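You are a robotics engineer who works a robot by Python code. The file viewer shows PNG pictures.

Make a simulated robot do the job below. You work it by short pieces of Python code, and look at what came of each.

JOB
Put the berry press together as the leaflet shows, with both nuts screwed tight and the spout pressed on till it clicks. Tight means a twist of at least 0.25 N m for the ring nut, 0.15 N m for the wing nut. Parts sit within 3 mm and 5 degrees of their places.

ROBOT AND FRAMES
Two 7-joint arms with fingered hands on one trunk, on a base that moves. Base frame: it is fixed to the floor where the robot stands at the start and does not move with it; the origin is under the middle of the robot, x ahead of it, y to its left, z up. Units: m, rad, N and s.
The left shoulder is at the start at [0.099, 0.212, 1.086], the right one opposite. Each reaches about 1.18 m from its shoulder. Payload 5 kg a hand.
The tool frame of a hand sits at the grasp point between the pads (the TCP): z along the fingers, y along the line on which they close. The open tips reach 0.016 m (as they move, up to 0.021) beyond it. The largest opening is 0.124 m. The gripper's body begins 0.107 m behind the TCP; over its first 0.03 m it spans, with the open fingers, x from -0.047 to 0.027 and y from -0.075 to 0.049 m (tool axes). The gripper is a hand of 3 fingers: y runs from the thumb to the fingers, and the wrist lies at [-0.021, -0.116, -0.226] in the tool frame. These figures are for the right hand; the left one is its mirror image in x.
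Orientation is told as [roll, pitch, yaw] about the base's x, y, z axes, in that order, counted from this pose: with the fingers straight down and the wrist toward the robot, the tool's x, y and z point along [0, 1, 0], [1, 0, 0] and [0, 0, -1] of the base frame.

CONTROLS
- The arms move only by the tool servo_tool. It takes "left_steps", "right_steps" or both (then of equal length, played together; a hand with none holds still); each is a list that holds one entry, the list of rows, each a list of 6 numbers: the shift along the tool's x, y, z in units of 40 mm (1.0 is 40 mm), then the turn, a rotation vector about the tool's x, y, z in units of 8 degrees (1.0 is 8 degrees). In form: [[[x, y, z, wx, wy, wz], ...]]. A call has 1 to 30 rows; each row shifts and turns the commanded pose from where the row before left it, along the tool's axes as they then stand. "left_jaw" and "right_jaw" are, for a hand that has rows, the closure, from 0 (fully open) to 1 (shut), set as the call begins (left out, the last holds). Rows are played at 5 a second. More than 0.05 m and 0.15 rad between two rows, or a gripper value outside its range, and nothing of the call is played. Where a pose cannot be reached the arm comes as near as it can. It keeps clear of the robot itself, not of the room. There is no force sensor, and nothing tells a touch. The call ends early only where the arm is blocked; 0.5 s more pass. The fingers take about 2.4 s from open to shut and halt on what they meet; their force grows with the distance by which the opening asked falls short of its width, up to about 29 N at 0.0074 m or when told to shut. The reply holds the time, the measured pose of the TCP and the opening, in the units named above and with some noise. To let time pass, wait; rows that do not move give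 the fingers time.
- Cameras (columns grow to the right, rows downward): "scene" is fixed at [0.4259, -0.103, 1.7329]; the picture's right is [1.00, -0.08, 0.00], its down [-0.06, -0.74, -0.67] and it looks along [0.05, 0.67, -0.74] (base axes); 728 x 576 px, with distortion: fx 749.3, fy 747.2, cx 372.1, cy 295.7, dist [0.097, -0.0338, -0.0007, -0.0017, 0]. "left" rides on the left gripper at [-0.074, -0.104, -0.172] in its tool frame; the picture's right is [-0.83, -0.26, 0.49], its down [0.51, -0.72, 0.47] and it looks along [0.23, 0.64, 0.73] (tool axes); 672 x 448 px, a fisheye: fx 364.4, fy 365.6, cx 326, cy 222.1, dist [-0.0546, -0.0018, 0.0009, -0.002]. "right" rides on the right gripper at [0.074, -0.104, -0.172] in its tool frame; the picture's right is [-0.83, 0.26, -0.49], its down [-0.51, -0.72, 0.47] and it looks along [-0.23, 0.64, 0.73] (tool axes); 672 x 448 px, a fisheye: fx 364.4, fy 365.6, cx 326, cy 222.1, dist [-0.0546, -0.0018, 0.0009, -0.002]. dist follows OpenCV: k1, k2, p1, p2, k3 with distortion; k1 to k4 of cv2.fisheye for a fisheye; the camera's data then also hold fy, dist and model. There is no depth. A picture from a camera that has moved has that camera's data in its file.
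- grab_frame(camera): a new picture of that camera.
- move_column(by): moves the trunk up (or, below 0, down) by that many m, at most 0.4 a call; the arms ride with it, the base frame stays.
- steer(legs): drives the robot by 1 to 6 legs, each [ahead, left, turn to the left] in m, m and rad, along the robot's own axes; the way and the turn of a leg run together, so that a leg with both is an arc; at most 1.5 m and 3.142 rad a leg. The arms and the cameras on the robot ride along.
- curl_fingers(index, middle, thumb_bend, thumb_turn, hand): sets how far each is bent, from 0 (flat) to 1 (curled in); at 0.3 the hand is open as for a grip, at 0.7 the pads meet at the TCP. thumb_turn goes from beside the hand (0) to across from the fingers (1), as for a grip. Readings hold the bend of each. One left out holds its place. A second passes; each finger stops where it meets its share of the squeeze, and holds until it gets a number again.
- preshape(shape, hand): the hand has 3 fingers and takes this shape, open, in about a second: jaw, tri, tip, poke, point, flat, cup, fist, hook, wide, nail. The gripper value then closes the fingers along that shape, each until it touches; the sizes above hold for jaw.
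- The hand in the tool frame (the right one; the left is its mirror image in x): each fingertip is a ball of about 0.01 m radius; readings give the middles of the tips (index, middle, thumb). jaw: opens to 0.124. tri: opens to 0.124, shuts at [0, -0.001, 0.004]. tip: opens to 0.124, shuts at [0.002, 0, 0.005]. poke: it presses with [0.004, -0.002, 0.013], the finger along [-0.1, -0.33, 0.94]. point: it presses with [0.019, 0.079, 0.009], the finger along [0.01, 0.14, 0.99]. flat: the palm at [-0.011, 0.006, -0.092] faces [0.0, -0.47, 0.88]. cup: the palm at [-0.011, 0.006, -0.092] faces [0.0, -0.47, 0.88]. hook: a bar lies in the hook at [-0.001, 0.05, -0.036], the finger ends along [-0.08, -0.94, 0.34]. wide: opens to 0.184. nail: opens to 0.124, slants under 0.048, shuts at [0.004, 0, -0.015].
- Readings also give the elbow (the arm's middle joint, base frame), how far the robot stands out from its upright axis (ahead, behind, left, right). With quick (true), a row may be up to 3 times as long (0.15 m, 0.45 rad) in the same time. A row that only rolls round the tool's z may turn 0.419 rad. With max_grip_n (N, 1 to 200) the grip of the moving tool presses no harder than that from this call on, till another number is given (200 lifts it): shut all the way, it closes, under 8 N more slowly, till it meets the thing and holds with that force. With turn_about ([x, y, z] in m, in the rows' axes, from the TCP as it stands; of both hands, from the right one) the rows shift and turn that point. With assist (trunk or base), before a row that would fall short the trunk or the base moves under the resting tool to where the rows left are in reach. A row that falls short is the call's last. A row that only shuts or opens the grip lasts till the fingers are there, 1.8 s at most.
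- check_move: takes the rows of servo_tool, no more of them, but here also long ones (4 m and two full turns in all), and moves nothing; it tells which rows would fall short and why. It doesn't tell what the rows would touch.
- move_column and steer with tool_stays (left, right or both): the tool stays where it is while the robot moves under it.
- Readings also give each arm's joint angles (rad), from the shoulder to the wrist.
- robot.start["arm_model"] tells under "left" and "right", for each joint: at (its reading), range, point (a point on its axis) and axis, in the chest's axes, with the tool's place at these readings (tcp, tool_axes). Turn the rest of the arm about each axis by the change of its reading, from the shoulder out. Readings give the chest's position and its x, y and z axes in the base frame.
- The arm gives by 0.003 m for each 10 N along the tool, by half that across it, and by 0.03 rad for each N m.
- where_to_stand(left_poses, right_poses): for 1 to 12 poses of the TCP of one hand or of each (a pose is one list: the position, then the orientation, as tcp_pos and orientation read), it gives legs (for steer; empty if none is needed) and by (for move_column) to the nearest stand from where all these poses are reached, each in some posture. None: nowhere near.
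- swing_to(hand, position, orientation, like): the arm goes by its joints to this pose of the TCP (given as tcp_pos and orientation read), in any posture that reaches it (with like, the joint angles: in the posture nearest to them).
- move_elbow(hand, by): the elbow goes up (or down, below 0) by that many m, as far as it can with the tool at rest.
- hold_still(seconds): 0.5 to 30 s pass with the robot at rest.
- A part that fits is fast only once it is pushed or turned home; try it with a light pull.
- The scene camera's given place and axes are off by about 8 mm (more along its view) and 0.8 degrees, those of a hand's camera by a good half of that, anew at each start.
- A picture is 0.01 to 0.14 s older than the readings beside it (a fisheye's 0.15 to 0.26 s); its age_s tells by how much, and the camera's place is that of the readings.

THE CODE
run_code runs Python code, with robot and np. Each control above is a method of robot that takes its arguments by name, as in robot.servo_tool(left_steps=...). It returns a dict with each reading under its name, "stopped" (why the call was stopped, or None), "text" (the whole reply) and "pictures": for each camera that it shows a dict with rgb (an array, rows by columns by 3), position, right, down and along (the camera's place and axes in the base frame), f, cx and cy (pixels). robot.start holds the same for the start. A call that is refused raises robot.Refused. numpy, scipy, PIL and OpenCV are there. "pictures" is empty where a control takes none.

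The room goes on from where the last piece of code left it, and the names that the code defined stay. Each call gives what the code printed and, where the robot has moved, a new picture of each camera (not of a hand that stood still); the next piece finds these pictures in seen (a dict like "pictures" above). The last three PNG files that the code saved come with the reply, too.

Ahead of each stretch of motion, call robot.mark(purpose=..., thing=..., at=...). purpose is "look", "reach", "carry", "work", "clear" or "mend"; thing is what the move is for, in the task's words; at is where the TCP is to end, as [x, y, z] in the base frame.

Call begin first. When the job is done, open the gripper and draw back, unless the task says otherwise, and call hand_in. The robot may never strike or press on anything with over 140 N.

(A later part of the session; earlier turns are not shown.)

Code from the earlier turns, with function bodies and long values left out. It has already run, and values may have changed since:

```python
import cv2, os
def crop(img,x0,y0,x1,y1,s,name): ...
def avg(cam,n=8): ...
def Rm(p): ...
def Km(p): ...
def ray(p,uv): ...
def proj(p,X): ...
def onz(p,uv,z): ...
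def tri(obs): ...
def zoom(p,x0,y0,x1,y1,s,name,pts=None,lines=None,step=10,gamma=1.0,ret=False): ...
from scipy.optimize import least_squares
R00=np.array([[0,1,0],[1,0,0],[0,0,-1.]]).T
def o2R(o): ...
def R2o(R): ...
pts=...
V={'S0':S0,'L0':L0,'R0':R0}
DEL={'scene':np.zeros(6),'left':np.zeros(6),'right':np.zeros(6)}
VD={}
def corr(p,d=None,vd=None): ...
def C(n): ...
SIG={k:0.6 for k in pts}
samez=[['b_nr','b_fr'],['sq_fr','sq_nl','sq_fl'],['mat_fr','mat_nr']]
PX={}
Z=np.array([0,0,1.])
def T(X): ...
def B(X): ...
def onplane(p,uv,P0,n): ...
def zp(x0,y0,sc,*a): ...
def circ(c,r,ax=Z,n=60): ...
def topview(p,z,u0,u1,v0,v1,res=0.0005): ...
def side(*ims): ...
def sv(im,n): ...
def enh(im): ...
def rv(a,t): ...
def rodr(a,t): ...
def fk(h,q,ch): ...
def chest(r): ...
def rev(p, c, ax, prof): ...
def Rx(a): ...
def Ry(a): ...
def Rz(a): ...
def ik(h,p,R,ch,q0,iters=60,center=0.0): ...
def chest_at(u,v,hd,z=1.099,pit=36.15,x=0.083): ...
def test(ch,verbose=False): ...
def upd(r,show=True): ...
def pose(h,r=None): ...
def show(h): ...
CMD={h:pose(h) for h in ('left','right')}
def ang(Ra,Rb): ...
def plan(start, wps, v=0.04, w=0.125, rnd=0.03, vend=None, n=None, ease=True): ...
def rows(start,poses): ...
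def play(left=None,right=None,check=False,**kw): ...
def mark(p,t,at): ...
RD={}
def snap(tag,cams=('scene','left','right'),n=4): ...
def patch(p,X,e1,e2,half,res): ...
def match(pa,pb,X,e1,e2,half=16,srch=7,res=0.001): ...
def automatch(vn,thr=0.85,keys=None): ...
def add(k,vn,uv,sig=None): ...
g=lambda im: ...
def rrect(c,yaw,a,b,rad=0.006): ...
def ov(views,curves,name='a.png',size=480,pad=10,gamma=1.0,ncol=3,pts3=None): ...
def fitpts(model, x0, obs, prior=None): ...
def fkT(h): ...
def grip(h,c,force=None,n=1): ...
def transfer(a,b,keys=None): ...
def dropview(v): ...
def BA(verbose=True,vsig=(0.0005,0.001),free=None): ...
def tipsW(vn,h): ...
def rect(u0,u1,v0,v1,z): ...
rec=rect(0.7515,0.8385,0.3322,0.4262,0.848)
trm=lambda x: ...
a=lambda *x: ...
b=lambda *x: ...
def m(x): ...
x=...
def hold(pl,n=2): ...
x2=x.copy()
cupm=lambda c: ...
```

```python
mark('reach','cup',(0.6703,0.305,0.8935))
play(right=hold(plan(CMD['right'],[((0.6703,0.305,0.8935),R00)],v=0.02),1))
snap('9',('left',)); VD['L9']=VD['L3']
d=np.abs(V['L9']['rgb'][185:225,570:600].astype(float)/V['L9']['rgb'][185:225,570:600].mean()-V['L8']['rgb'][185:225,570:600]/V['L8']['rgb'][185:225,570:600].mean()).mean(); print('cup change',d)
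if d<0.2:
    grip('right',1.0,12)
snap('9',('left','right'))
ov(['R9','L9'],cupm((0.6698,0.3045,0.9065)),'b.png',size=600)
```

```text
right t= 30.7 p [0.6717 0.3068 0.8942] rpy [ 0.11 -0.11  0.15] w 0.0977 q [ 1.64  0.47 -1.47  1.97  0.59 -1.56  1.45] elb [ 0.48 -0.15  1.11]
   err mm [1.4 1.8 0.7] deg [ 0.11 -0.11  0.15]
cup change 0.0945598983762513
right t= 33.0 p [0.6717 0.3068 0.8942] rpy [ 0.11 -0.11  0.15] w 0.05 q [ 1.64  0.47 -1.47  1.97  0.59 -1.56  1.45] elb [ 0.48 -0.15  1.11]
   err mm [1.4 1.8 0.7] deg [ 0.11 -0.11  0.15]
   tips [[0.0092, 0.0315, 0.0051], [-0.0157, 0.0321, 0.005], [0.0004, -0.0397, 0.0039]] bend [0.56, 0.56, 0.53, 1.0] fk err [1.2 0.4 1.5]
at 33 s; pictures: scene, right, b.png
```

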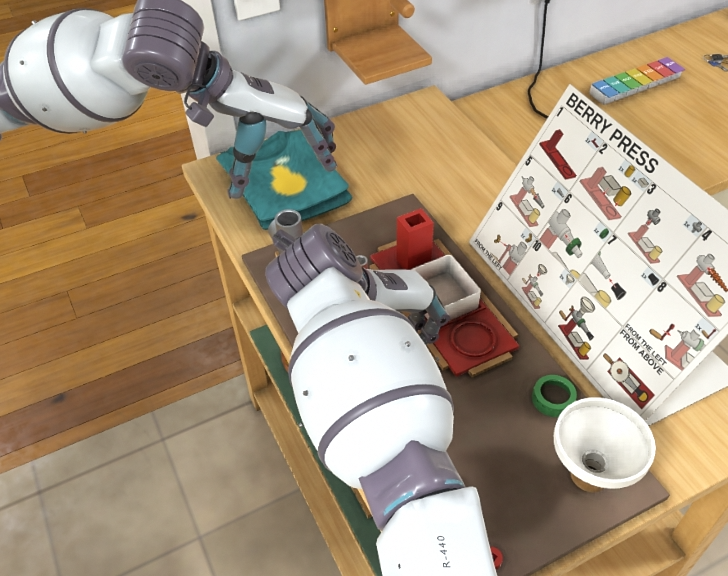

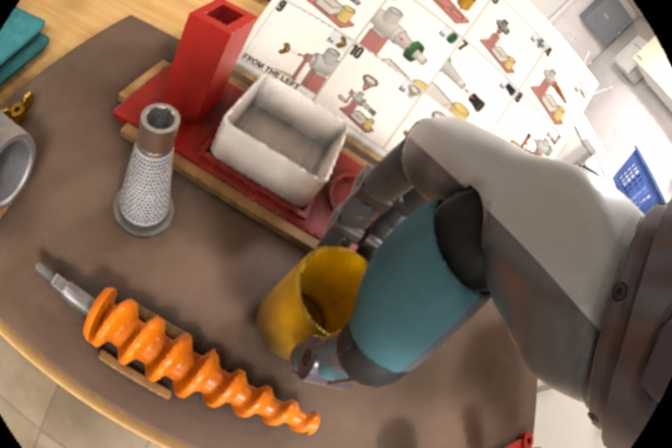

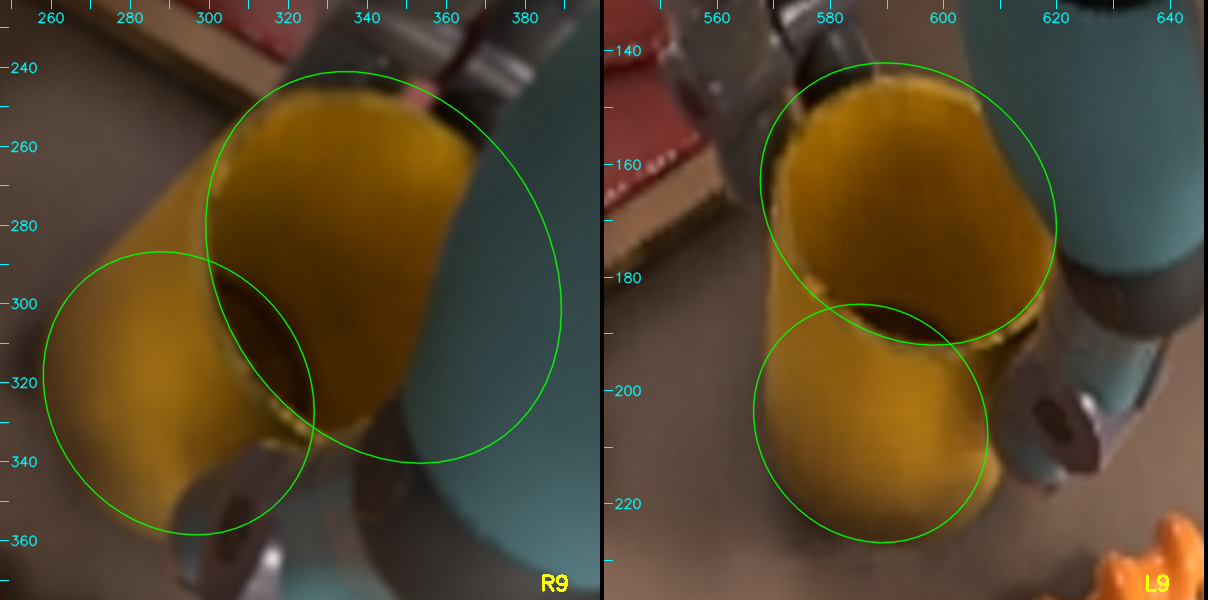

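```python
mark('carry','cup',(0.7987,0.289,0.916))
play(right=hold(plan(CMD['right'],[((0.672,0.305,0.935),R00),((0.7987,0.289,0.935),R00),((0.7987,0.289,0.916),R00)],v=0.03,rnd=0.015)))
snap('10'); VD['L10']=VD['L3']
rr=[circ((0.7947,0.2884,0.848),0.031)]
ov(['R10','L10','S10'],cupm((0.7947,0.2884,0.929))+rr,'b.png',size=700,ncol=2)
ov(['R8','L3','S0'],rr,'a.png',size=480)
```

```text
right t= 35.1 p [0.7968 0.2904 0.9157] rpy [ 0.06 -0.06  0.09] w 0.0496 q [ 1.7   0.43 -1.43  1.67  0.69 -1.39  1.26] elb [ 0.49 -0.13  1.13]
   err mm [-1.9  1.4 -0.3] deg [ 0.06 -0.06  0.09]
at 35 s; pictures: scene, right, b.png, a.png
```

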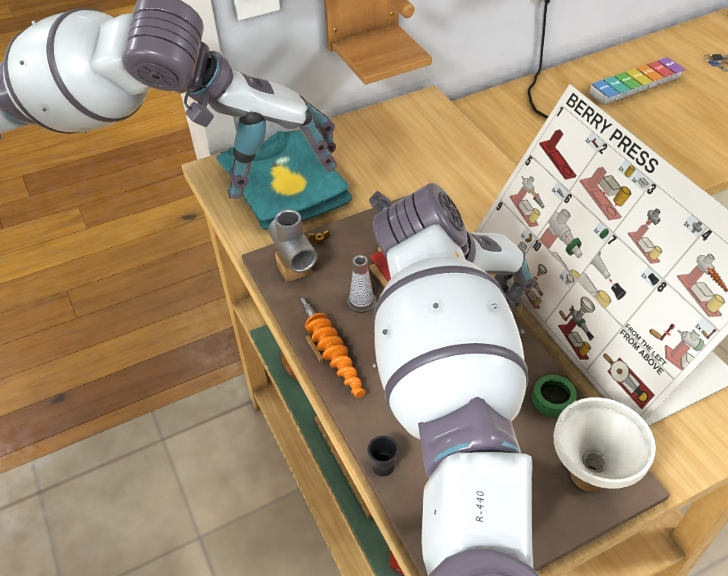

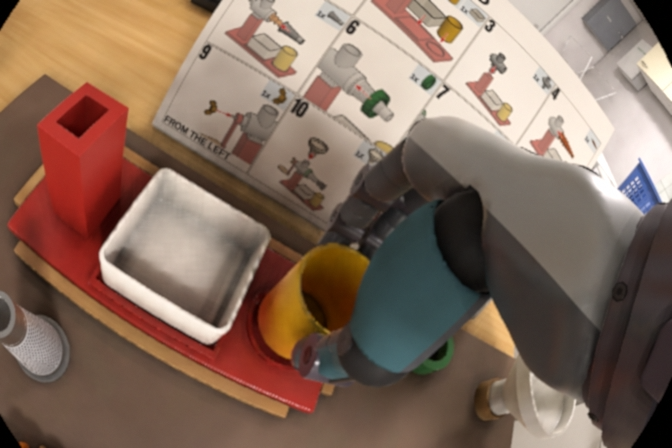

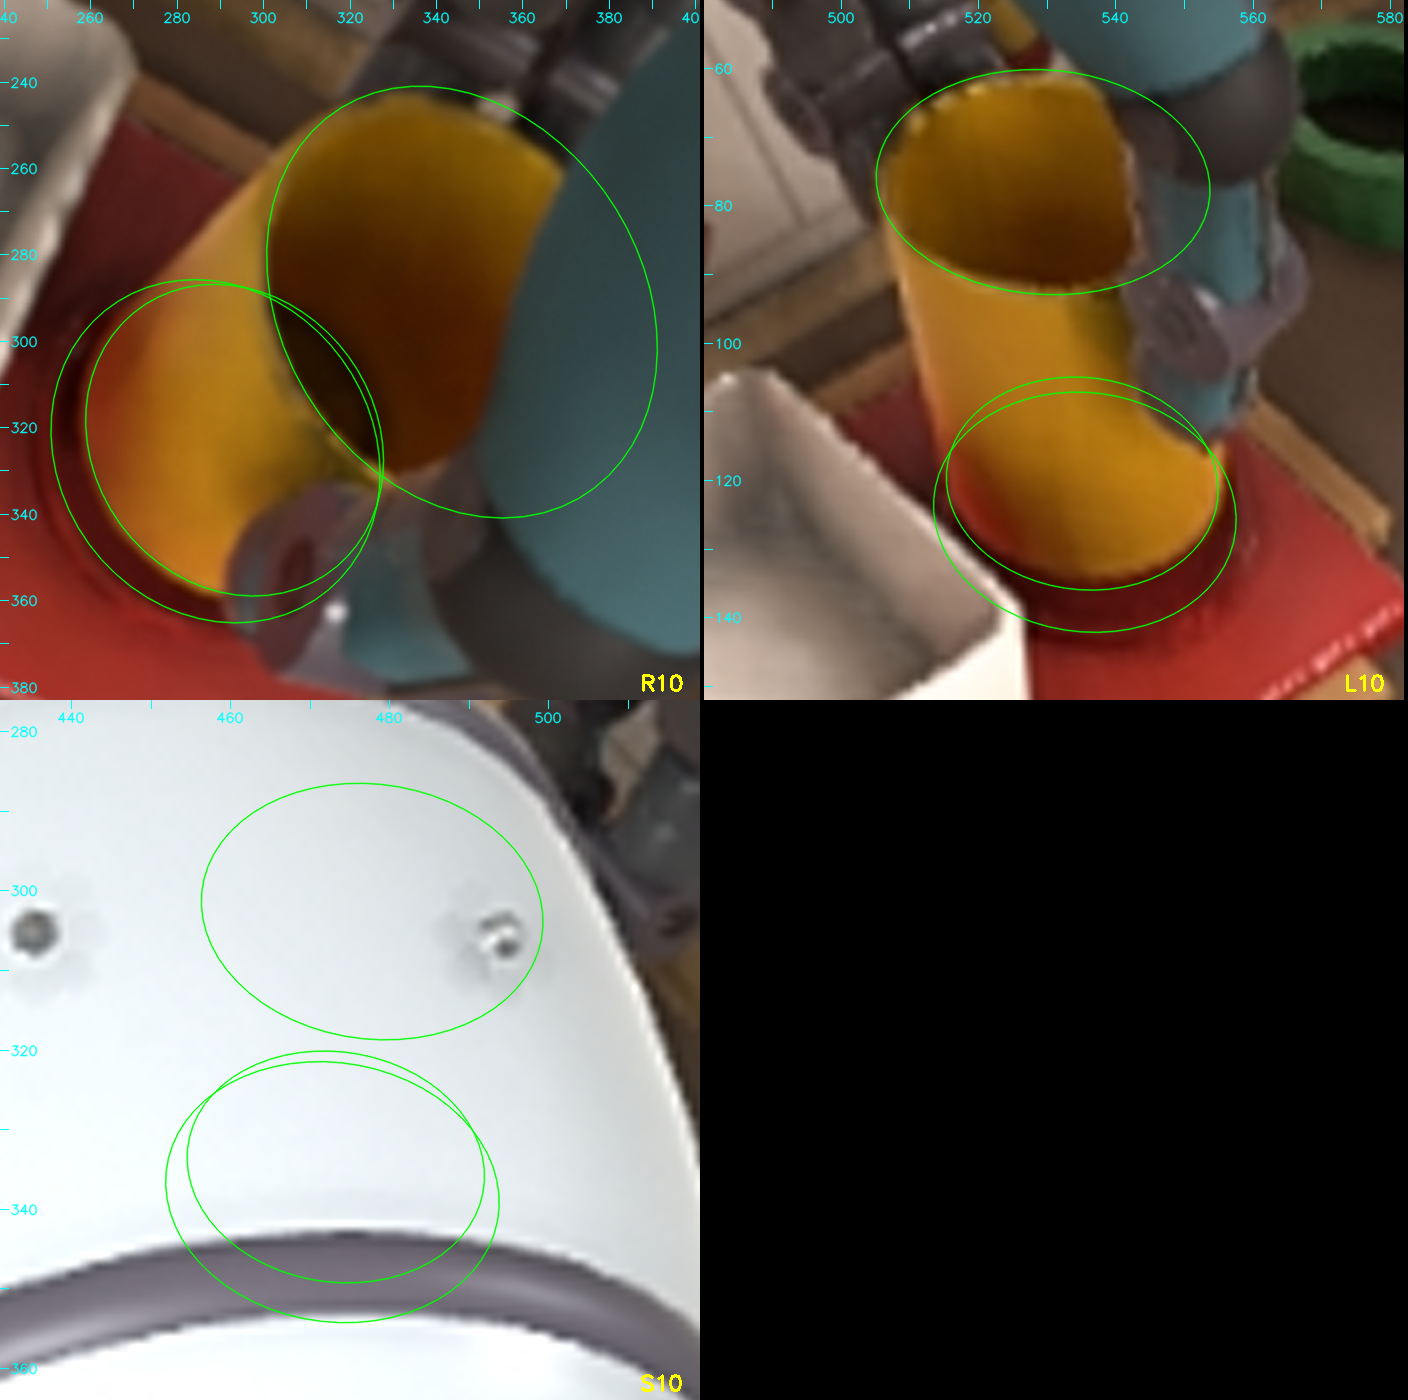

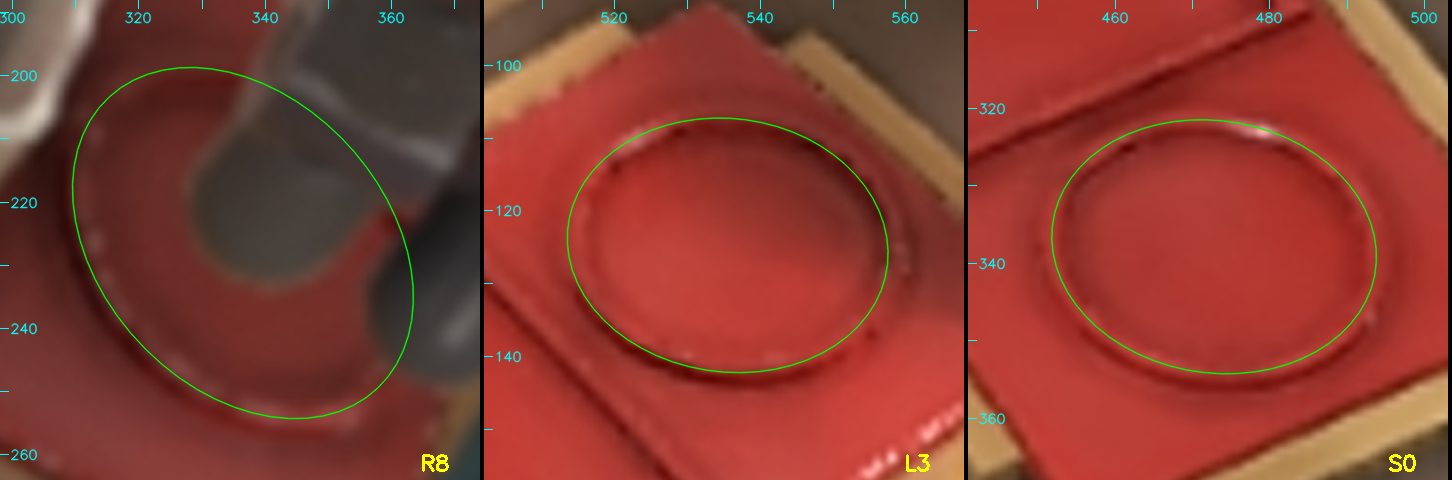

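```python
mark('carry','cup',(0.799,0.2885,0.904))
play(right=hold(plan(CMD['right'],[((0.799,0.2883,0.904),R00)],v=0.005),1))
mark('clear','cup',(0.799,0.2885,0.96))
grip('right',0.36)
mark('reach','auger',(0.599,0.30,0.945))
play(right=hold(plan(CMD['right'],[((0.799,0.2883,0.975),R00),((0.599,0.30,0.965),R00),((0.599,0.30,0.945),R00)],rnd=0.025)))
snap('11'); VD['L11']=VD['L3']
ov(['R11','L11','S11'],cupm((0.7947,0.2884,0.9175))+rr,'b.png',size=480)
```

```text
right t= 36.2 p [0.7984 0.2886 0.9037] rpy [0.17 0.   0.03] w 0.0496 q [ 1.69  0.43 -1.43  1.66  0.67 -1.37  1.26] elb [ 0.49 -0.13  1.13]
   err mm [-0.6  0.3 -0.3] deg [0.17 0.   0.03]
right t= 37.7 p [0.7986 0.2886 0.9036] rpy [ 0.06 -0.11  0.03] w 0.0787 q [ 1.69  0.43 -1.43  1.66  0.67 -1.37  1.26] elb [ 0.49 -0.13  1.13]
   err mm [-0.4  0.3 -0.4] deg [ 0.06 -0.11  0.03]
   tips [[0.0091, 0.0483, 0.005], [-0.0157, 0.0489, 0.0053], [-0.0004, -0.0509, 0.004]] bend [0.45, 0.44, 0.45, 0.99] fk err [ 0.1 -0.   0.1]
right t= 40.2 p [0.5996 0.3005 0.9471] rpy [ 0.29 -0.06 -0.02] w 0.0791 q [ 1.68  0.49 -1.45  2.17  0.65 -1.71  1.55] elb [ 0.48 -0.16  1.12]
   err mm [0.6 0.5 2.1] deg [ 0.29 -0.06 -0.02]
at 40 s; pictures: scene, right, b.png
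```

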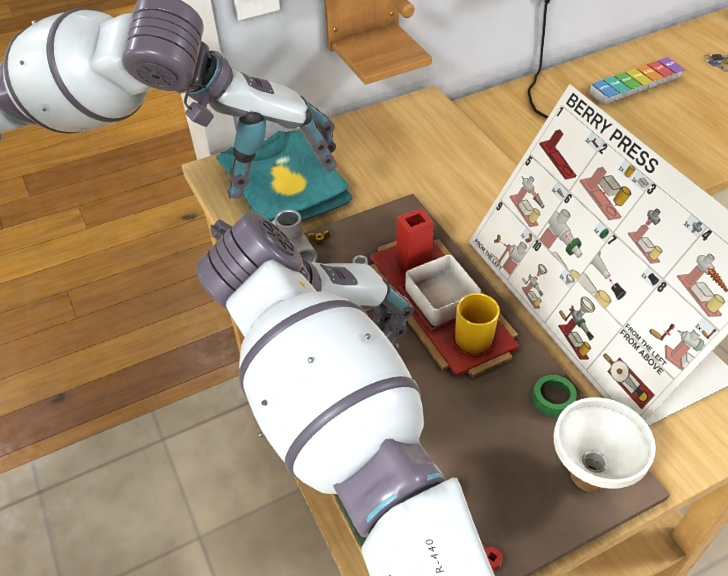

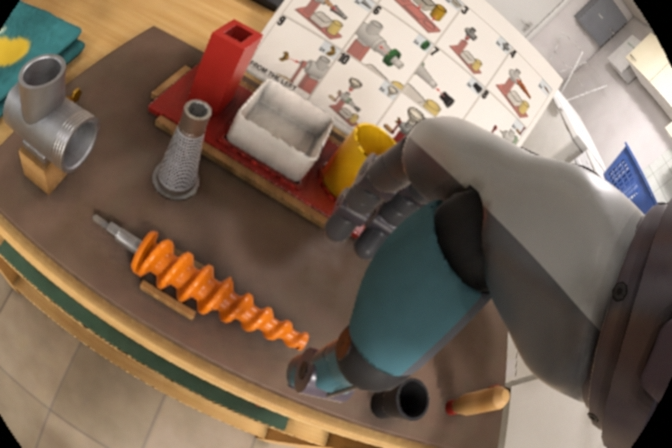

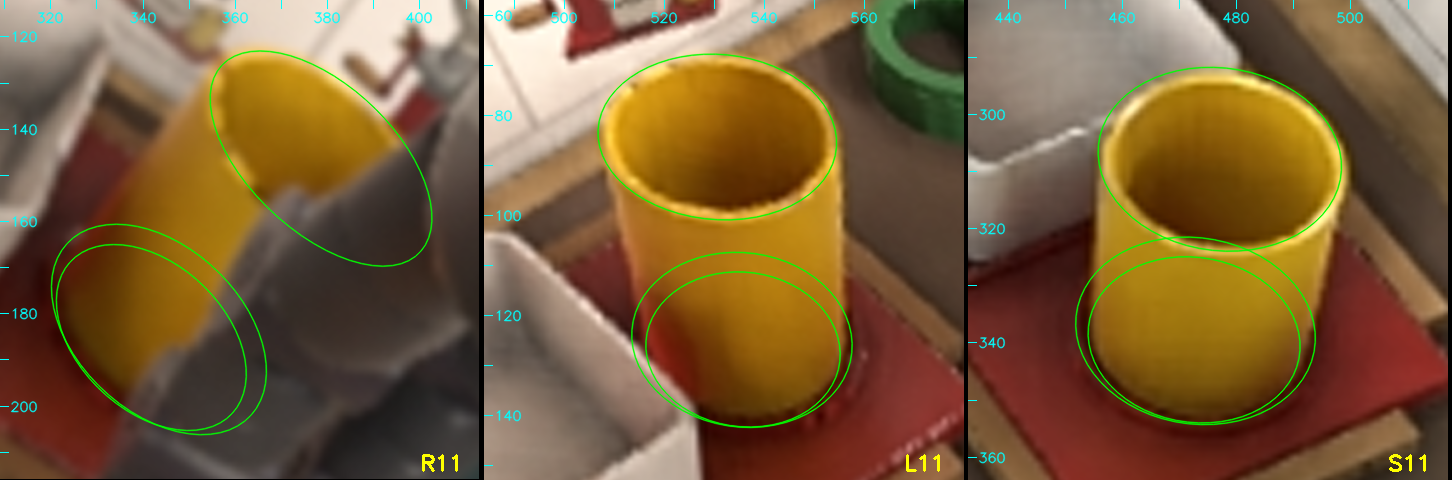

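```python
for v in ('R8','R10','R11'): print(v,automatch(v))
def hous(c,yaw=0,R=None,hi=0.046,ym=-0.0505,yb=0.036):
    # c: point on the barrel's axis under the inlet
    R=Rz(yaw) if R is None else R; c=np.array(c); e=np.array([0,1.,0])
    o={'inO':circ((0,0,hi),0.0185),'inI':circ((0,0,hi),0.0145),'mO':circ((0,ym,0),0.0245,e),'mI':circ((0,ym,0),0.0205,e),'back':circ((0,yb,0),0.0245,e),'boss':circ((0,yb+0.008,0),0.011,e)}
    return {k:c+v@R.T for k,v in o.items()}
hm=hous((0.6192,0.5531,0.9052))
ov(['R11','L11','S0','R8'],list(hm.values())+[rect(0.5985,0.6405,0.534,0.574,0.833),rect(0.5985,0.6405,0.534,0.574,0.863)],size=700,ncol=2,pad=5)
```

```text
R8 12
R10 11
R11 13
at 40 s; pictures: a.png
```

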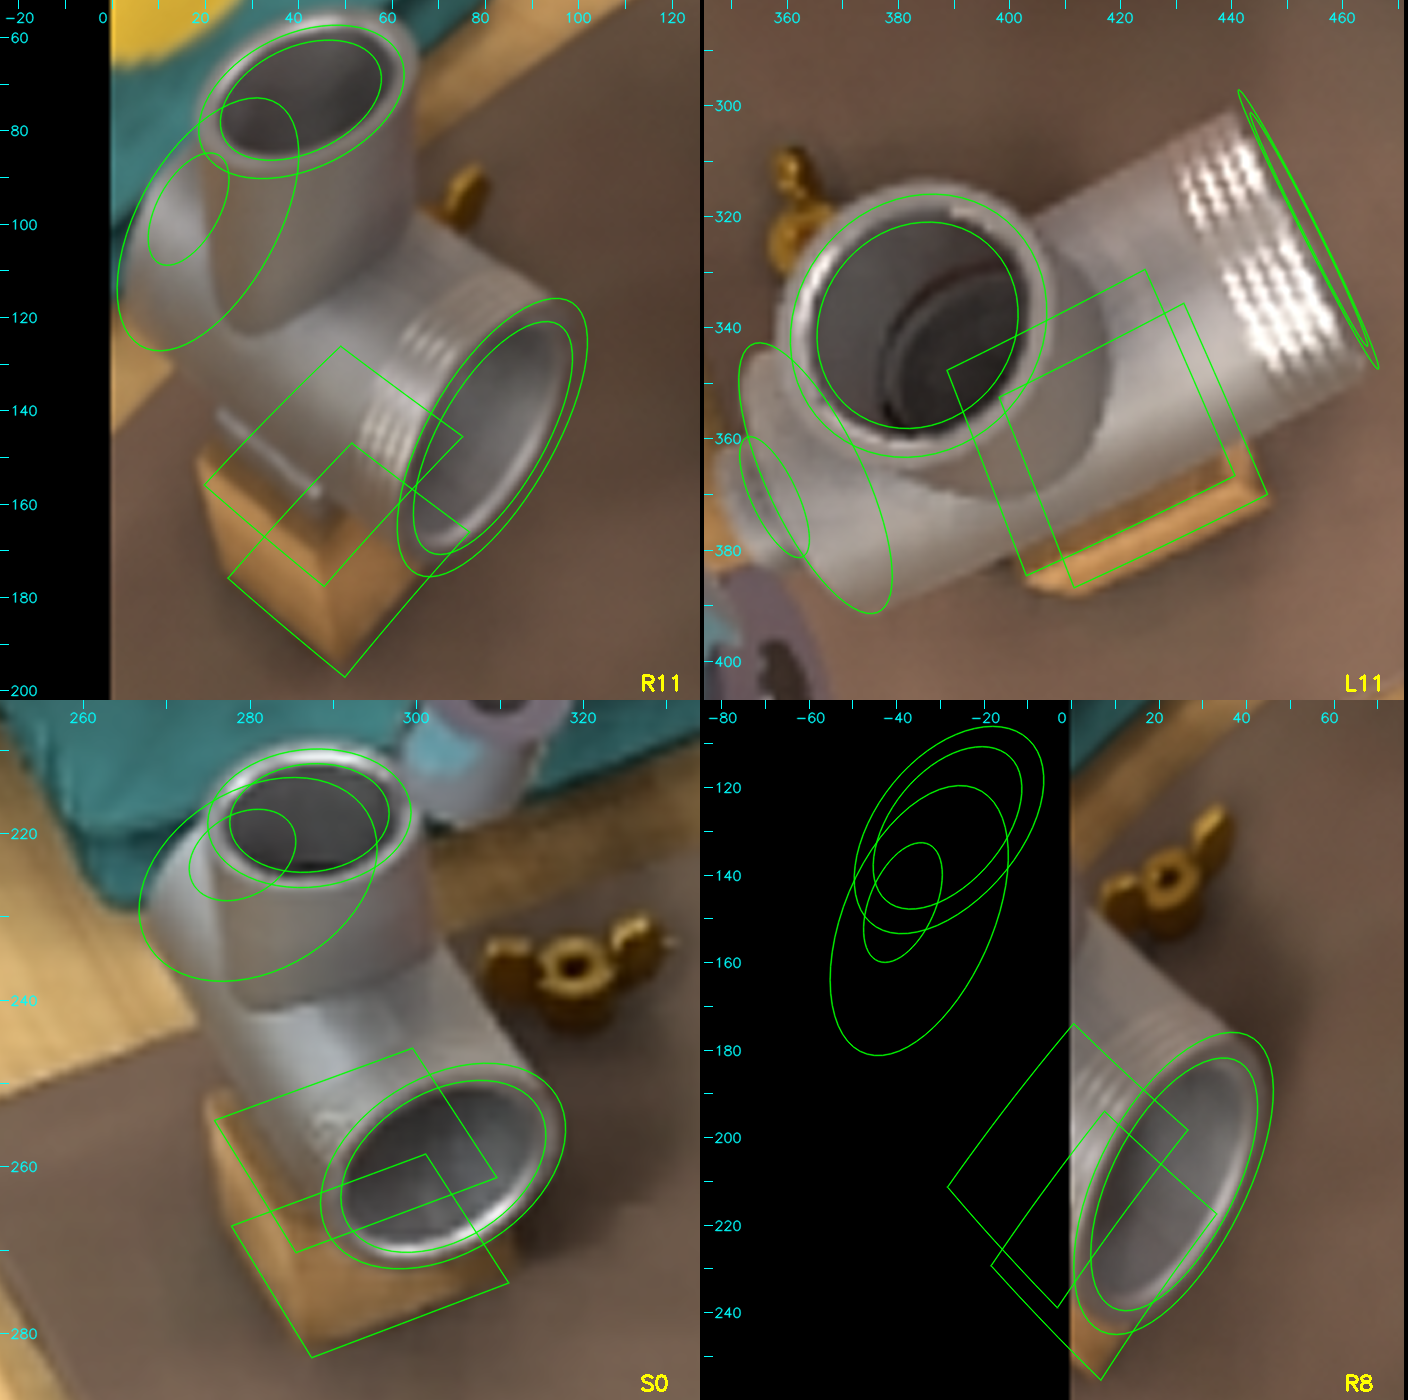

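```python
def unit(a): a=np.array(a,float); return a/np.linalg.norm(a)
def basis(ax):
    a=np.cross(ax,[1,0,0.3]); a/=np.linalg.norm(a); return a,np.cross(ax,a)
def revcurves(c,ax,circles,segs,cam,n=48):
    # circles [(h,r)], segs [(h0,r0,h1,r1)] -> polylines incl. silhouettes (table frame)
    ax=unit(ax); c=np.array(c,float); a,b=basis(ax); t=np.linspace(0,2*np.pi,n,endpoint=False)[:,None]; out=[]
    for h,r in circles: out.append(c+ax*h+r*(np.cos(t)*a+np.sin(t)*b))
    for h0,r0,h1,r1 in segs:
        d=cam-c; hc=d@ax; e=d-hc*ax; rho=np.linalg.norm(e); e/=rho; f=np.cross(ax,e)
        rc=r0+(r1-r0)/(h1-h0)*(hc-h0); cs=np.clip(rc/rho,-1,1); sn=np.sqrt(1-cs*cs)
        for sg in (1,-1):
            dd=cs*e+sg*sn*f; out.append(np.linspace(c+ax*h0+dd*r0,c+ax*h1+dd*r1,14)[1:-1])
    return out
def occl(P,cam,solids):
    d=cam-P; d/=np.linalg.norm(d,axis=1,keepdims=True); ts=np.r_[np.arange(0.001,0.03,0.001),np.arange(0.03,0.16,0.003)]
    Q=P[:,None]+d[:,None]*ts[None,:,None]; hid=np.zeros(len(P),bool)
    for c,ax,prof in solids:
        ax=unit(ax); h=(Q-c)@ax; r=np.linalg.norm(Q-c-h[...,None]*ax,axis=2); pr=np.array(prof); pr=pr[np.argsort(pr[:,0],kind='stable')]
        hid|=((h>pr[0,0]+3e-4)&(h<pr[-1,0]-3e-4)&(r<np.interp(h,pr[:,0],pr[:,1])-4e-4)).any(1)
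    return hid
def handsolids(vn):
    out=[]; r=RD[vn]
    for h in ('left','right'):
        p,R=pose(h,r); tp=np.array(r[h+'_fingertips']); sx=1 if h=='right' else -1
        segs=[(tp[0],tp[0]+[0,0.012,-0.045],0.012,0.014),(tp[0]+[0,0.012,-0.045],np.array([0.008*sx,0.028,-0.085]),0.014,0.014),(tp[1],tp[1]+[0,0.018,-0.05],0.012,0.014),(tp[1]+[0,0.018,-0.05],np.array([-0.02*sx,0.036,-0.095]),0.014,0.014),
              (tp[2],(tp[2]+[0,-0.05,-0.11])/2+[0,-0.004,0],0.014,0.019),((tp[2]+[0,-0.05,-0.11])/2+[0,-0.004,0],np.array([0,-0.05,-0.11]),0.021,0.022),(np.array([-0.008*sx,0.025,-0.1]),np.array([-0.012*sx,-0.07,-0.16]),0.03,0.032)]
        for a,b,r0,r1 in segs:
            a=p+R@a; b=p+R@b; L=np.linalg.norm(b-a); out.append((a,(b-a)/L,[(-r0,r0*0.5),(-r0*0.5,r0*0.9),(0,r0),(L,r1),(L+r1*0.6,r1*0.7)]))
    return out
def efit(model,x0,views,prior,srch=(4,2.5,1.5,1.2),thr=3,name='a.png',size=600,ncol=2,hand=True,excl=None,gamma=1.0,quiet=False,pad=8):
    x0=np.array(x0,float); x=x0.copy(); prior=np.array(prior,float); Cs={v:C(v) for v in views}; G={}
    for v in views:
        im=cv2.GaussianBlur(V[v]['rgb'].astype(np.float32),(0,0),0.6); G[v]=(cv2.Scharr(im,-1,1,0)/32,cv2.Scharr(im,-1,0,1)/32)
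    cams={v:T(Cs[v]['position']) for v in views}
    for sr in srch:
        data={}
        for v in views:
            cur,sol=model(x,cams[v]); P=np.vstack(cur); uv=proj(Cs[v],B(P)); tg=[];i=0
            for c in cur: tg.append(np.gradient(uv[i:i+len(c)],axis=0)); i+=len(c)
            tg=np.vstack(tg); tg/=np.linalg.norm(tg,axis=1,keepdims=True)+1e-9; n=np.c_[-tg[:,1],tg[:,0]]
            H_,W_=V[v]['rgb'].shape[:2]
            ok=~occl(P,cams[v],sol+(handsolids(v) if hand else []))&(uv[:,0]>3)&(uv[:,1]>3)&(uv[:,0]<W_-4)&(uv[:,1]<H_-4)
            for bx in (excl or {}).get(v,[]): ok&=~((uv[:,0]>bx[0])&(uv[:,1]>bx[1])&(uv[:,0]<bx[2])&(uv[:,1]<bx[3]))
            o=np.arange(-sr,sr+1e-6,0.1); S=(uv[:,None]+n[:,None]*o[None,:,None]).astype(np.float32)
            g=cv2.remap(G[v][0],S[...,0],S[...,1],cv2.INTER_CUBIC)*n[:,0,None,None]+cv2.remap(G[v][1],S[...,0],S[...,1],cv2.INTER_CUBIC)*n[:,1,None,None]
            g=np.sqrt((g**2).mean(2)); pk=np.zeros_like(g); pk[:,1:-1]=np.where((g[:,1:-1]>=g[:,:-2])&(g[:,1:-1]>=g[:,2:]),g[:,1:-1],0)
            j=(pk*np.exp(-0.5*(o/sr)**2)).argmax(1); st=pk[np.arange(len(j)),j]; vis=ok.copy(); ok&=st>thr
            data[v]=(ok,(uv+n*o[j][:,None])[ok],n[ok],np.clip(st[ok]/12,0.3,1),vis)
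        def f(y):
            r=[]
            for v in views:
                ok,E,n,w,_=data[v]; P=np.vstack(model(y,cams[v])[0])[ok]
                if len(P): r.append(((proj(Cs[v],B(P))-E)*n).sum(1)*w/0.5)
            return np.concatenate(r+[(y-x0)/prior])
        s=least_squares(lambda z:f(x0+z*prior),(x-x0)/prior,loss='cauchy',f_scale=1.5,max_nfev=15); x=x0+s.x*prior
    sd=np.sqrt(np.diag(np.linalg.pinv(s.jac.T@s.jac)))*prior
    if not quiet: print('efit',x.round(4),'\n  sd',(2*sd).round(4),'n',{v:int(data[v][0].sum()) for v in views},'med',np.median(np.abs(s.fun)).round(2))
    if name:
        ims=[]
        for v in views:
            cur=model(x,cams[v])[0]; al=proj(Cs[v],B(np.vstack(cur))); vis=data[v][4]
            if vis.sum()<3: continue
            lo=al[vis].min(0)-pad; hi=al[vis].max(0)+pad; c=((lo+hi)/2).astype(int); hw=int(np.ceil(max(hi-lo)/2)); sc=size/(2*hw)
            im=zoom(V[v],c[0]-hw,c[1]-hw,c[0]+hw,c[1]+hw,sc,0,ret=True,gamma=gamma); im=np.pad(im,((0,size-im.shape[0]),(0,size-im.shape[1]),(0,0)))
            for u in al[vis]: cv2.circle(im,tuple(((u-c+hw)*sc*16).round().astype(int)),24,(0,255,0),-1,cv2.LINE_AA,4)
            for u in data[v][1]: cv2.circle(im,tuple(((u-c+hw)*sc*16).round().astype(int)),14,(255,0,0),-1,cv2.LINE_AA,4)
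            cv2.putText(im,v,(size-60,size-10),0,0.7,(255,255,0),2); ims.append(im)
        while len(ims)>ncol and len(ims)%ncol: ims.append(np.zeros_like(ims[0]))
        sv(np.vstack([side(*ims[i:i+ncol]) for i in range(0,len(ims),ncol)]),name)
    return x
def housm(c,R,cam,hi,ym,yb,rb,ri,rn,rni):
    c=np.array(c); ey=R[:,1]; ez=R[:,2]
    cur=revcurves(c,ey,[(ym,rb-0.0003),(ym,ri)],[(ym,rb,yb,rb)],cam)+revcurves(c,ez,[(hi,rn-0.0003),(hi,rni)],[(0.02,rn,hi,rn)],cam)
    return cur,[(c,ey,[(ym,rb),(yb,rb)]),(c,ez,[(0,rn),(hi,rn)])]
def resect(vn,keys=None,sig=(0.001,0.0015)):
    # pose of one picture from fixed points already known
    ob=[(PX[k],dict(o)[vn],SIG.get(k,0.6)) for k,o in pts.items() if k in PX and vn in dict(o)]
    if len(ob)<3: print(vn,'too few points'); return
    X=np.array([o[0] for o in ob]); Uv=np.array([o[1] for o in ob]); sg=np.array([o[2] for o in ob])[:,None]
    s=least_squares(lambda d:np.r_[((proj(corr(V[vn],None,d/1000),X)-Uv)/sg).ravel(),d/1000/np.repeat(sig,3)],np.zeros(6),loss='soft_l1')
    VD[vn]=s.x/1000; print(vn,len(ob),'view corr',s.x.round(1),'rms',np.sqrt(np.mean(s.fun[:-6]**2)).round(2))
for v in ('R8','R10','R11'): resect(v)
mH=lambda x,cam: housm(x[:3],Rz(x[3]),cam,*x[4:])
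xh=efit(mH,[0.6192,0.5535,0.9052,0,0.046,-0.049,0.036,0.024,0.0205,0.020,0.016],['R11','L11','S0','R8'],[.003,.003,.003,2,.003,.003,.0005,.002,.002,.002,.002],size=700)
```

```text
R8 12 view corr [ 0.2  0.4 -0.1 -0.3  0.2 -0.1] rms 0.25
R10 11 view corr [ 2.1 -1.  -0.4  0.5  0.3 -0.3] rms 0.44
R11 13 view corr [ 1.   1.7 -0.4 -0.7  1.   0.5] rms 0.29
efit [ 0.6198  0.5529  0.9027  0.6788  0.048  -0.0483  0.036   0.0227  0.022   0.0199  0.0158] 
  sd [0.0002 0.0002 0.0003 0.2763 0.0004 0.0003 0.001  0.0002 0.0002 0.0001 0.0001] n {'R11': 206, 'L11': 160, 'S0': 221, 'R8': 91} med 0.61
at 40 s; pictures: a.png
```

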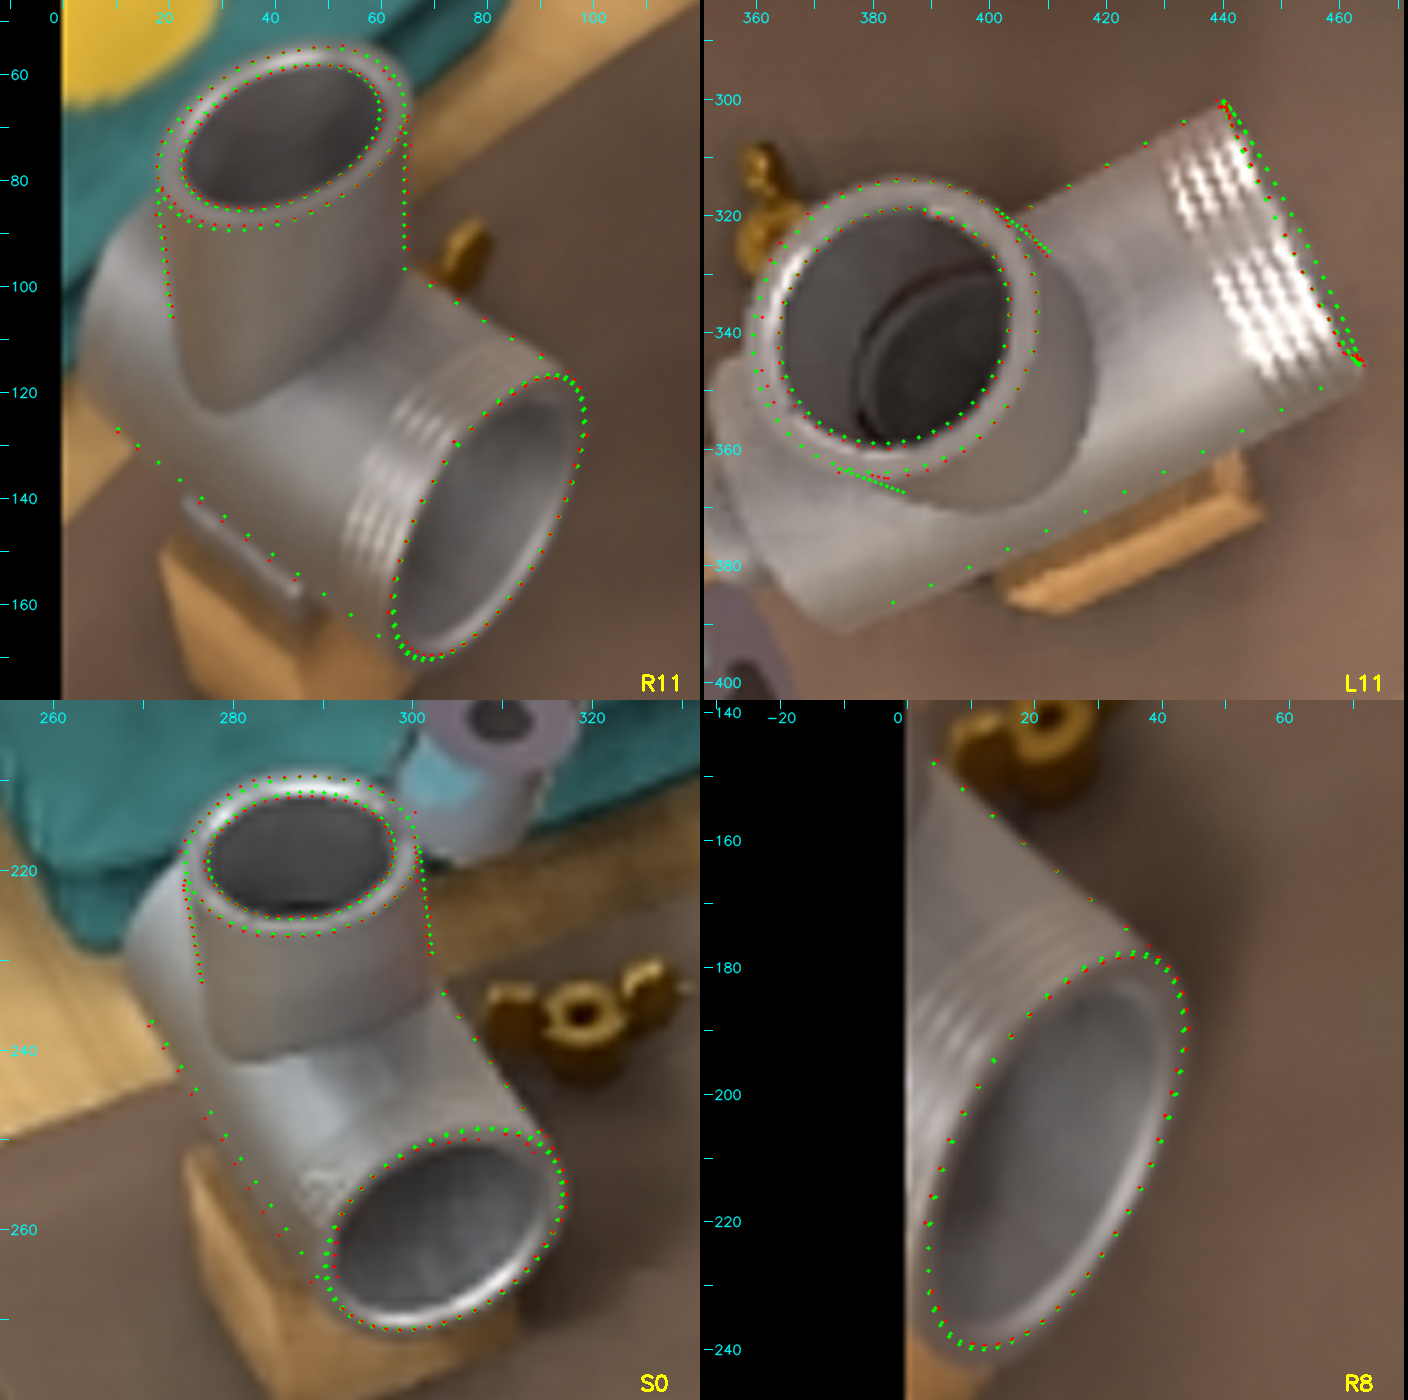

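```python
def line(a,b,st=0.004):
    a=np.array(a,float);b=np.array(b,float); n=max(4,int(np.linalg.norm(b-a)/st)); return np.linspace(a,b,n+2)[1:-1]
def rectl(u0,u1,v0,v1,z,st=0.004):
    c=[(u0,v0,z),(u1,v0,z),(u1,v1,z),(u0,v1,z)]; return [line(c[i],c[(i+1)%4],st) for i in range(4)]
SOL={'col':(np.array([0.7944,0.467,0.844]),Z,[(0,0.021),(0.0965,0.021)]),'tray':(np.array([0.7944,0.3785,0.844]),Z,[(0,0.052),(0.042,0.052)]),'cup':(np.array([0.7947,0.288,0.844]),Z,[(0,0.029),(0.074,0.031)]),
 'sieve':(np.array([0.6852,0.4407,0.833]),Z,[(0,0.023),(0.097,0.012)])}
STATE={'socket':True}
def staticm(x,cam):
    u0,u1,v0,v1,zt,a0,a1,b0,b1,p0,p1,q0,q1,zp_,m0,m1,n0,n1,zm=x
    cur=[]
    if STATE['socket']: cur+=rectl(u0,u1,v0,v1,zt,0.003)+rectl(a0,a1,b0,b1,zt,0.002)
    zz=zt-0.004
    cur+=[line((u,v,0.85),(u,v,zz)) for u,v in [(u0,v0),(u0,v1),(u1,v0),(u1,v1)]]
    cur+=rectl(p0,p1,q0,q1,zp_,0.008)+rectl(m0,m1,n0,n1,zm,0.015)
    return cur,list(SOL.values())
XS=np.array([0.7728,0.816,0.4484,0.4856,0.9407,0.7815,0.8074,0.4569,0.4775,0.7406,0.8482,0.246,0.5167,0.844,0.5545,0.8841,-0.0324,0.6288,0.8329])
def edgeobs(p,vn,cur,sol,sr,thr=3):
    im=cv2.GaussianBlur(V[vn]['rgb'].astype(np.float32),(0,0),0.6); G=(cv2.Scharr(im,-1,1,0)/32,cv2.Scharr(im,-1,0,1)/32)
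    P=np.vstack(cur); uv=proj(p,B(P)); tg=[];i=0
    for c in cur: tg.append(np.gradient(uv[i:i+len(c)],axis=0)); i+=len(c)
    tg=np.vstack(tg); tg/=np.linalg.norm(tg,axis=1,keepdims=True)+1e-9; n=np.c_[-tg[:,1],tg[:,0]]; H_,W_=im.shape[:2]
    ok=~occl(P,T(p['position']),sol+handsolids(vn))&(uv[:,0]>3)&(uv[:,1]>3)&(uv[:,0]<W_-4)&(uv[:,1]<H_-4)
    o=np.arange(-sr,sr+1e-6,0.1); S=(uv[:,None]+n[:,None]*o[None,:,None]).astype(np.float32)
    g=cv2.remap(G[0],S[...,0],S[...,1],cv2.INTER_CUBIC)*n[:,0,None,None]+cv2.remap(G[1],S[...,0],S[...,1],cv2.INTER_CUBIC)*n[:,1,None,None]
    g=np.sqrt((g**2).mean(2)); pk=np.zeros_like(g); pk[:,1:-1]=np.where((g[:,1:-1]>=g[:,:-2])&(g[:,1:-1]>=g[:,2:]),g[:,1:-1],0)
    j=(pk*np.exp(-0.5*(o/sr)**2)).argmax(1); st=pk[np.arange(len(j)),j]; ok&=st>thr
    return P[ok],(uv+n*o[j][:,None])[ok],n[ok],np.clip(st[ok]/12,0.3,1)
EXTRA=[]   # further fixed things: functions cam->(curves,solids)
def locate(vn,sig=(0.0012,0.0015),name=None,quiet=False):
    VD.setdefault(vn,np.zeros(6)); automatch(vn)
    ob=[(PX[k],dict(o)[vn],SIG.get(k,0.6)) for k,o in pts.items() if k in PX and vn in dict(o)]
    X=np.array([o[0] for o in ob]).reshape(-1,3); Uv=np.array([o[1] for o in ob]).reshape(-1,2); sg=np.array([o[2] for o in ob])[:,None]
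    for sr in (3.5,2,1.5):
        p=C(vn); cam=T(p['position']); cur,sol=staticm(XS,cam)
        for e in EXTRA: a,b=e(cam); cur=cur+a; sol=sol+b
        P,E,n,w=edgeobs(p,vn,cur,sol,sr)
        def f(d):
            q=corr(V[vn],None,d/1000)
            return np.r_[((proj(q,X)-Uv)/sg).ravel() if len(X) else [],((proj(q,B(P))-E)*n).sum(1)*w/0.9,d/1000/np.repeat(sig,3)]
        s=least_squares(f,VD[vn]*1000,loss='cauchy',f_scale=1.2); VD[vn]=s.x/1000
    dw=T(Rm(V[vn]).T@VD[vn][:3])*1000
    if not quiet: print(vn,'pts',len(X),'edges',len(P),'shift(table) mm',dw.round(1),'rot mrad',s.x[3:].round(1),'med',np.median(np.abs(s.fun)).round(2))
    if name:
        im=zoom(V[vn],0,0,672,448,2,0,ret=True,step=50)
        for u in proj(C(vn),B(P)): cv2.circle(im,tuple((u*32).round().astype(int)),20,(0,255,0),-1,cv2.LINE_AA,4)
        sv(im,name)
    return dw
for v in ('R8','R10','R11'):
    a=lambda *x:None
BA(vsig=(0.001,0.001),verbose=False)
print({k:(v*1000).round(1) for k,v in DEL.items()})
XS=efit(staticm,XS,['S0','L3','R6','R8','R10','R11'],np.full(19,0.001),srch=(2.5,1.5),size=480,ncol=3)
for v in ('L11','R11','R8','R10'): locate(v)
mH=lambda x,cam: housm(x[:3],Rz(x[3]),cam,*x[4:])
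xh=efit(mH,[0.6198,0.5529,0.9035,0,0.047,-0.049,0.036,0.025,0.020,0.020,0.016],['R11','L11','S0','R8'],[.003,.003,.003,2,.003,.003,.0005,.0001,.0001,.0002,.0002],srch=(2,1.5,1.2),size=600,name='b.png')
```

```text
{'scene': array([  0.7,  -3.6,   2.6, -15.4, -11.4,   8.1]), 'left': array([-2.3, -6.9,  5.2,  4.9,  8.7,  2.1]), 'right': array([ 1.8,  1.6, -2.5,  1.2, -9. , -2.6])}
Traceback (most recent call last):
  File "code35", line 53, in <module>
    XS=efit(staticm,XS,['S0','L3','R6','R8','R10','R11'],np.full(19,0.001),srch=(2.5,1.5),size=480,ncol=3)
  File "code34", line 56, in efit
    s=least_squares(lambda z:f(x0+z*prior),(x-x0)/prior,loss='cauchy',f_scale=1.5,max_nfev=15); x=x0+s.x*prior
  File "code34", line 56, in <lambda>
    s=least_squares(lambda z:f(x0+z*prior),(x-x0)/prior,loss='cauchy',f_scale=1.5,max_nfev=15); x=x0+s.x*prior
                             ~^^^^^^^^^^^^
  File "code34", line 53, in f
    ok,E,n,w,_=data[v]; P=np.vstack(model(y,cams[v])[0])[ok]
                          ~~~~~~~~~~~~~~~~~~~~~~~~~~~~~~^^^^
IndexError: boolean index did not match indexed array along axis 0; size of axis is 406 but size of corresponding boolean axis is 402
at 40 s; pictures: none, as the robot has not moved
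```

```python
def line(a,b,n=10): return np.linspace(np.array(a,float),np.array(b,float),n+2)[1:-1]
def rectl(u0,u1,v0,v1,z,n=(10,10)):
    c=[(u0,v0,z),(u1,v0,z),(u1,v1,z),(u0,v1,z)]; return [line(c[i],c[(i+1)%4],n[i%2]) for i in range(4)]
def staticm(x,cam):
    u0,u1,v0,v1,zt,a0,a1,b0,b1,p0,p1,q0,q1,zp_,m0,m1,n0,n1,zm=x
    cur=[]
    if STATE['socket']: cur+=rectl(u0,u1,v0,v1,zt)+rectl(a0,a1,b0,b1,zt)
    zz=zt-0.004
    cur+=[line((u,v,0.85),(u,v,zz),16) for u,v in [(u0,v0),(u0,v1),(u1,v0),(u1,v1)]]
    cur+=rectl(p0,p1,q0,q1,zp_,(12,28))+rectl(m0,m1,n0,n1,zm,(20,36))
    return cur,list(SOL.values())
XS=efit(staticm,XS,['S0','L3','R6','R8','R10','R11'],np.full(19,0.001),srch=(2.5,1.5),size=480,ncol=3)
for v in ('L11','R11','R8','R10'): locate(v)
mH=lambda x,cam: housm(x[:3],Rz(x[3]),cam,*x[4:])
xh=efit(mH,[0.6198,0.5529,0.9035,0,0.047,-0.049,0.036,0.025,0.020,0.020,0.016],['R11','L11','S0','R8'],[.003,.003,.003,2,.003,.003,.0005,.0001,.0001,.0002,.0002],srch=(2,1.5,1.2),size=600,name='b.png')
```

```text
efit [ 0.7728  0.8163  0.4483  0.4862  0.9406  0.7816  0.8079  0.4571  0.4775  0.7406  0.8514  0.2448  0.519   0.8418  0.5523  0.8857 -0.0349  0.6288  0.8331] 
  sd [0.0002 0.0002 0.0001 0.0001 0.0002 0.0002 0.0002 0.0001 0.0001 0.0002 0.0006 0.0005 0.0003 0.0005 0.0002 0.0004 0.0004 0.0004 0.0004] n {'S0': 247, 'L3': 217, 'R6': 173, 'R8': 188, 'R10': 175, 'R11': 209} med 0.41
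L11 pts 15 edges 221 shift(table) mm [-0.  -0.9 -0.6] rot mrad [-0.6 -2.2 -1.3] med 0.19
R11 pts 14 edges 209 shift(table) mm [-1.3 -1.1 -0.4] rot mrad [-0.3  0.7 -0.2] med 0.21
R8 pts 12 edges 191 shift(table) mm [ 0.1  0.3 -0.7] rot mrad [ 0.2  0.5 -0.2] med 0.23
R10 pts 11 edges 177 shift(table) mm [ 1.3 -0.7  1.8] rot mrad [-0.3 -0.4 -1.1] med 0.16
efit [ 0.6197  0.5525  0.9035  0.218   0.0477 -0.0484  0.036   0.0231  0.0218  0.0202  0.0158] 
  sd [0.0002 0.0002 0.0003 0.2824 0.0004 0.0002 0.001  0.0002 0.0002 0.0001 0.0001] n {'R11': 207, 'L11': 174, 'S0': 215, 'R8': 79} med 0.63
at 40 s; pictures: a.png, b.png
```

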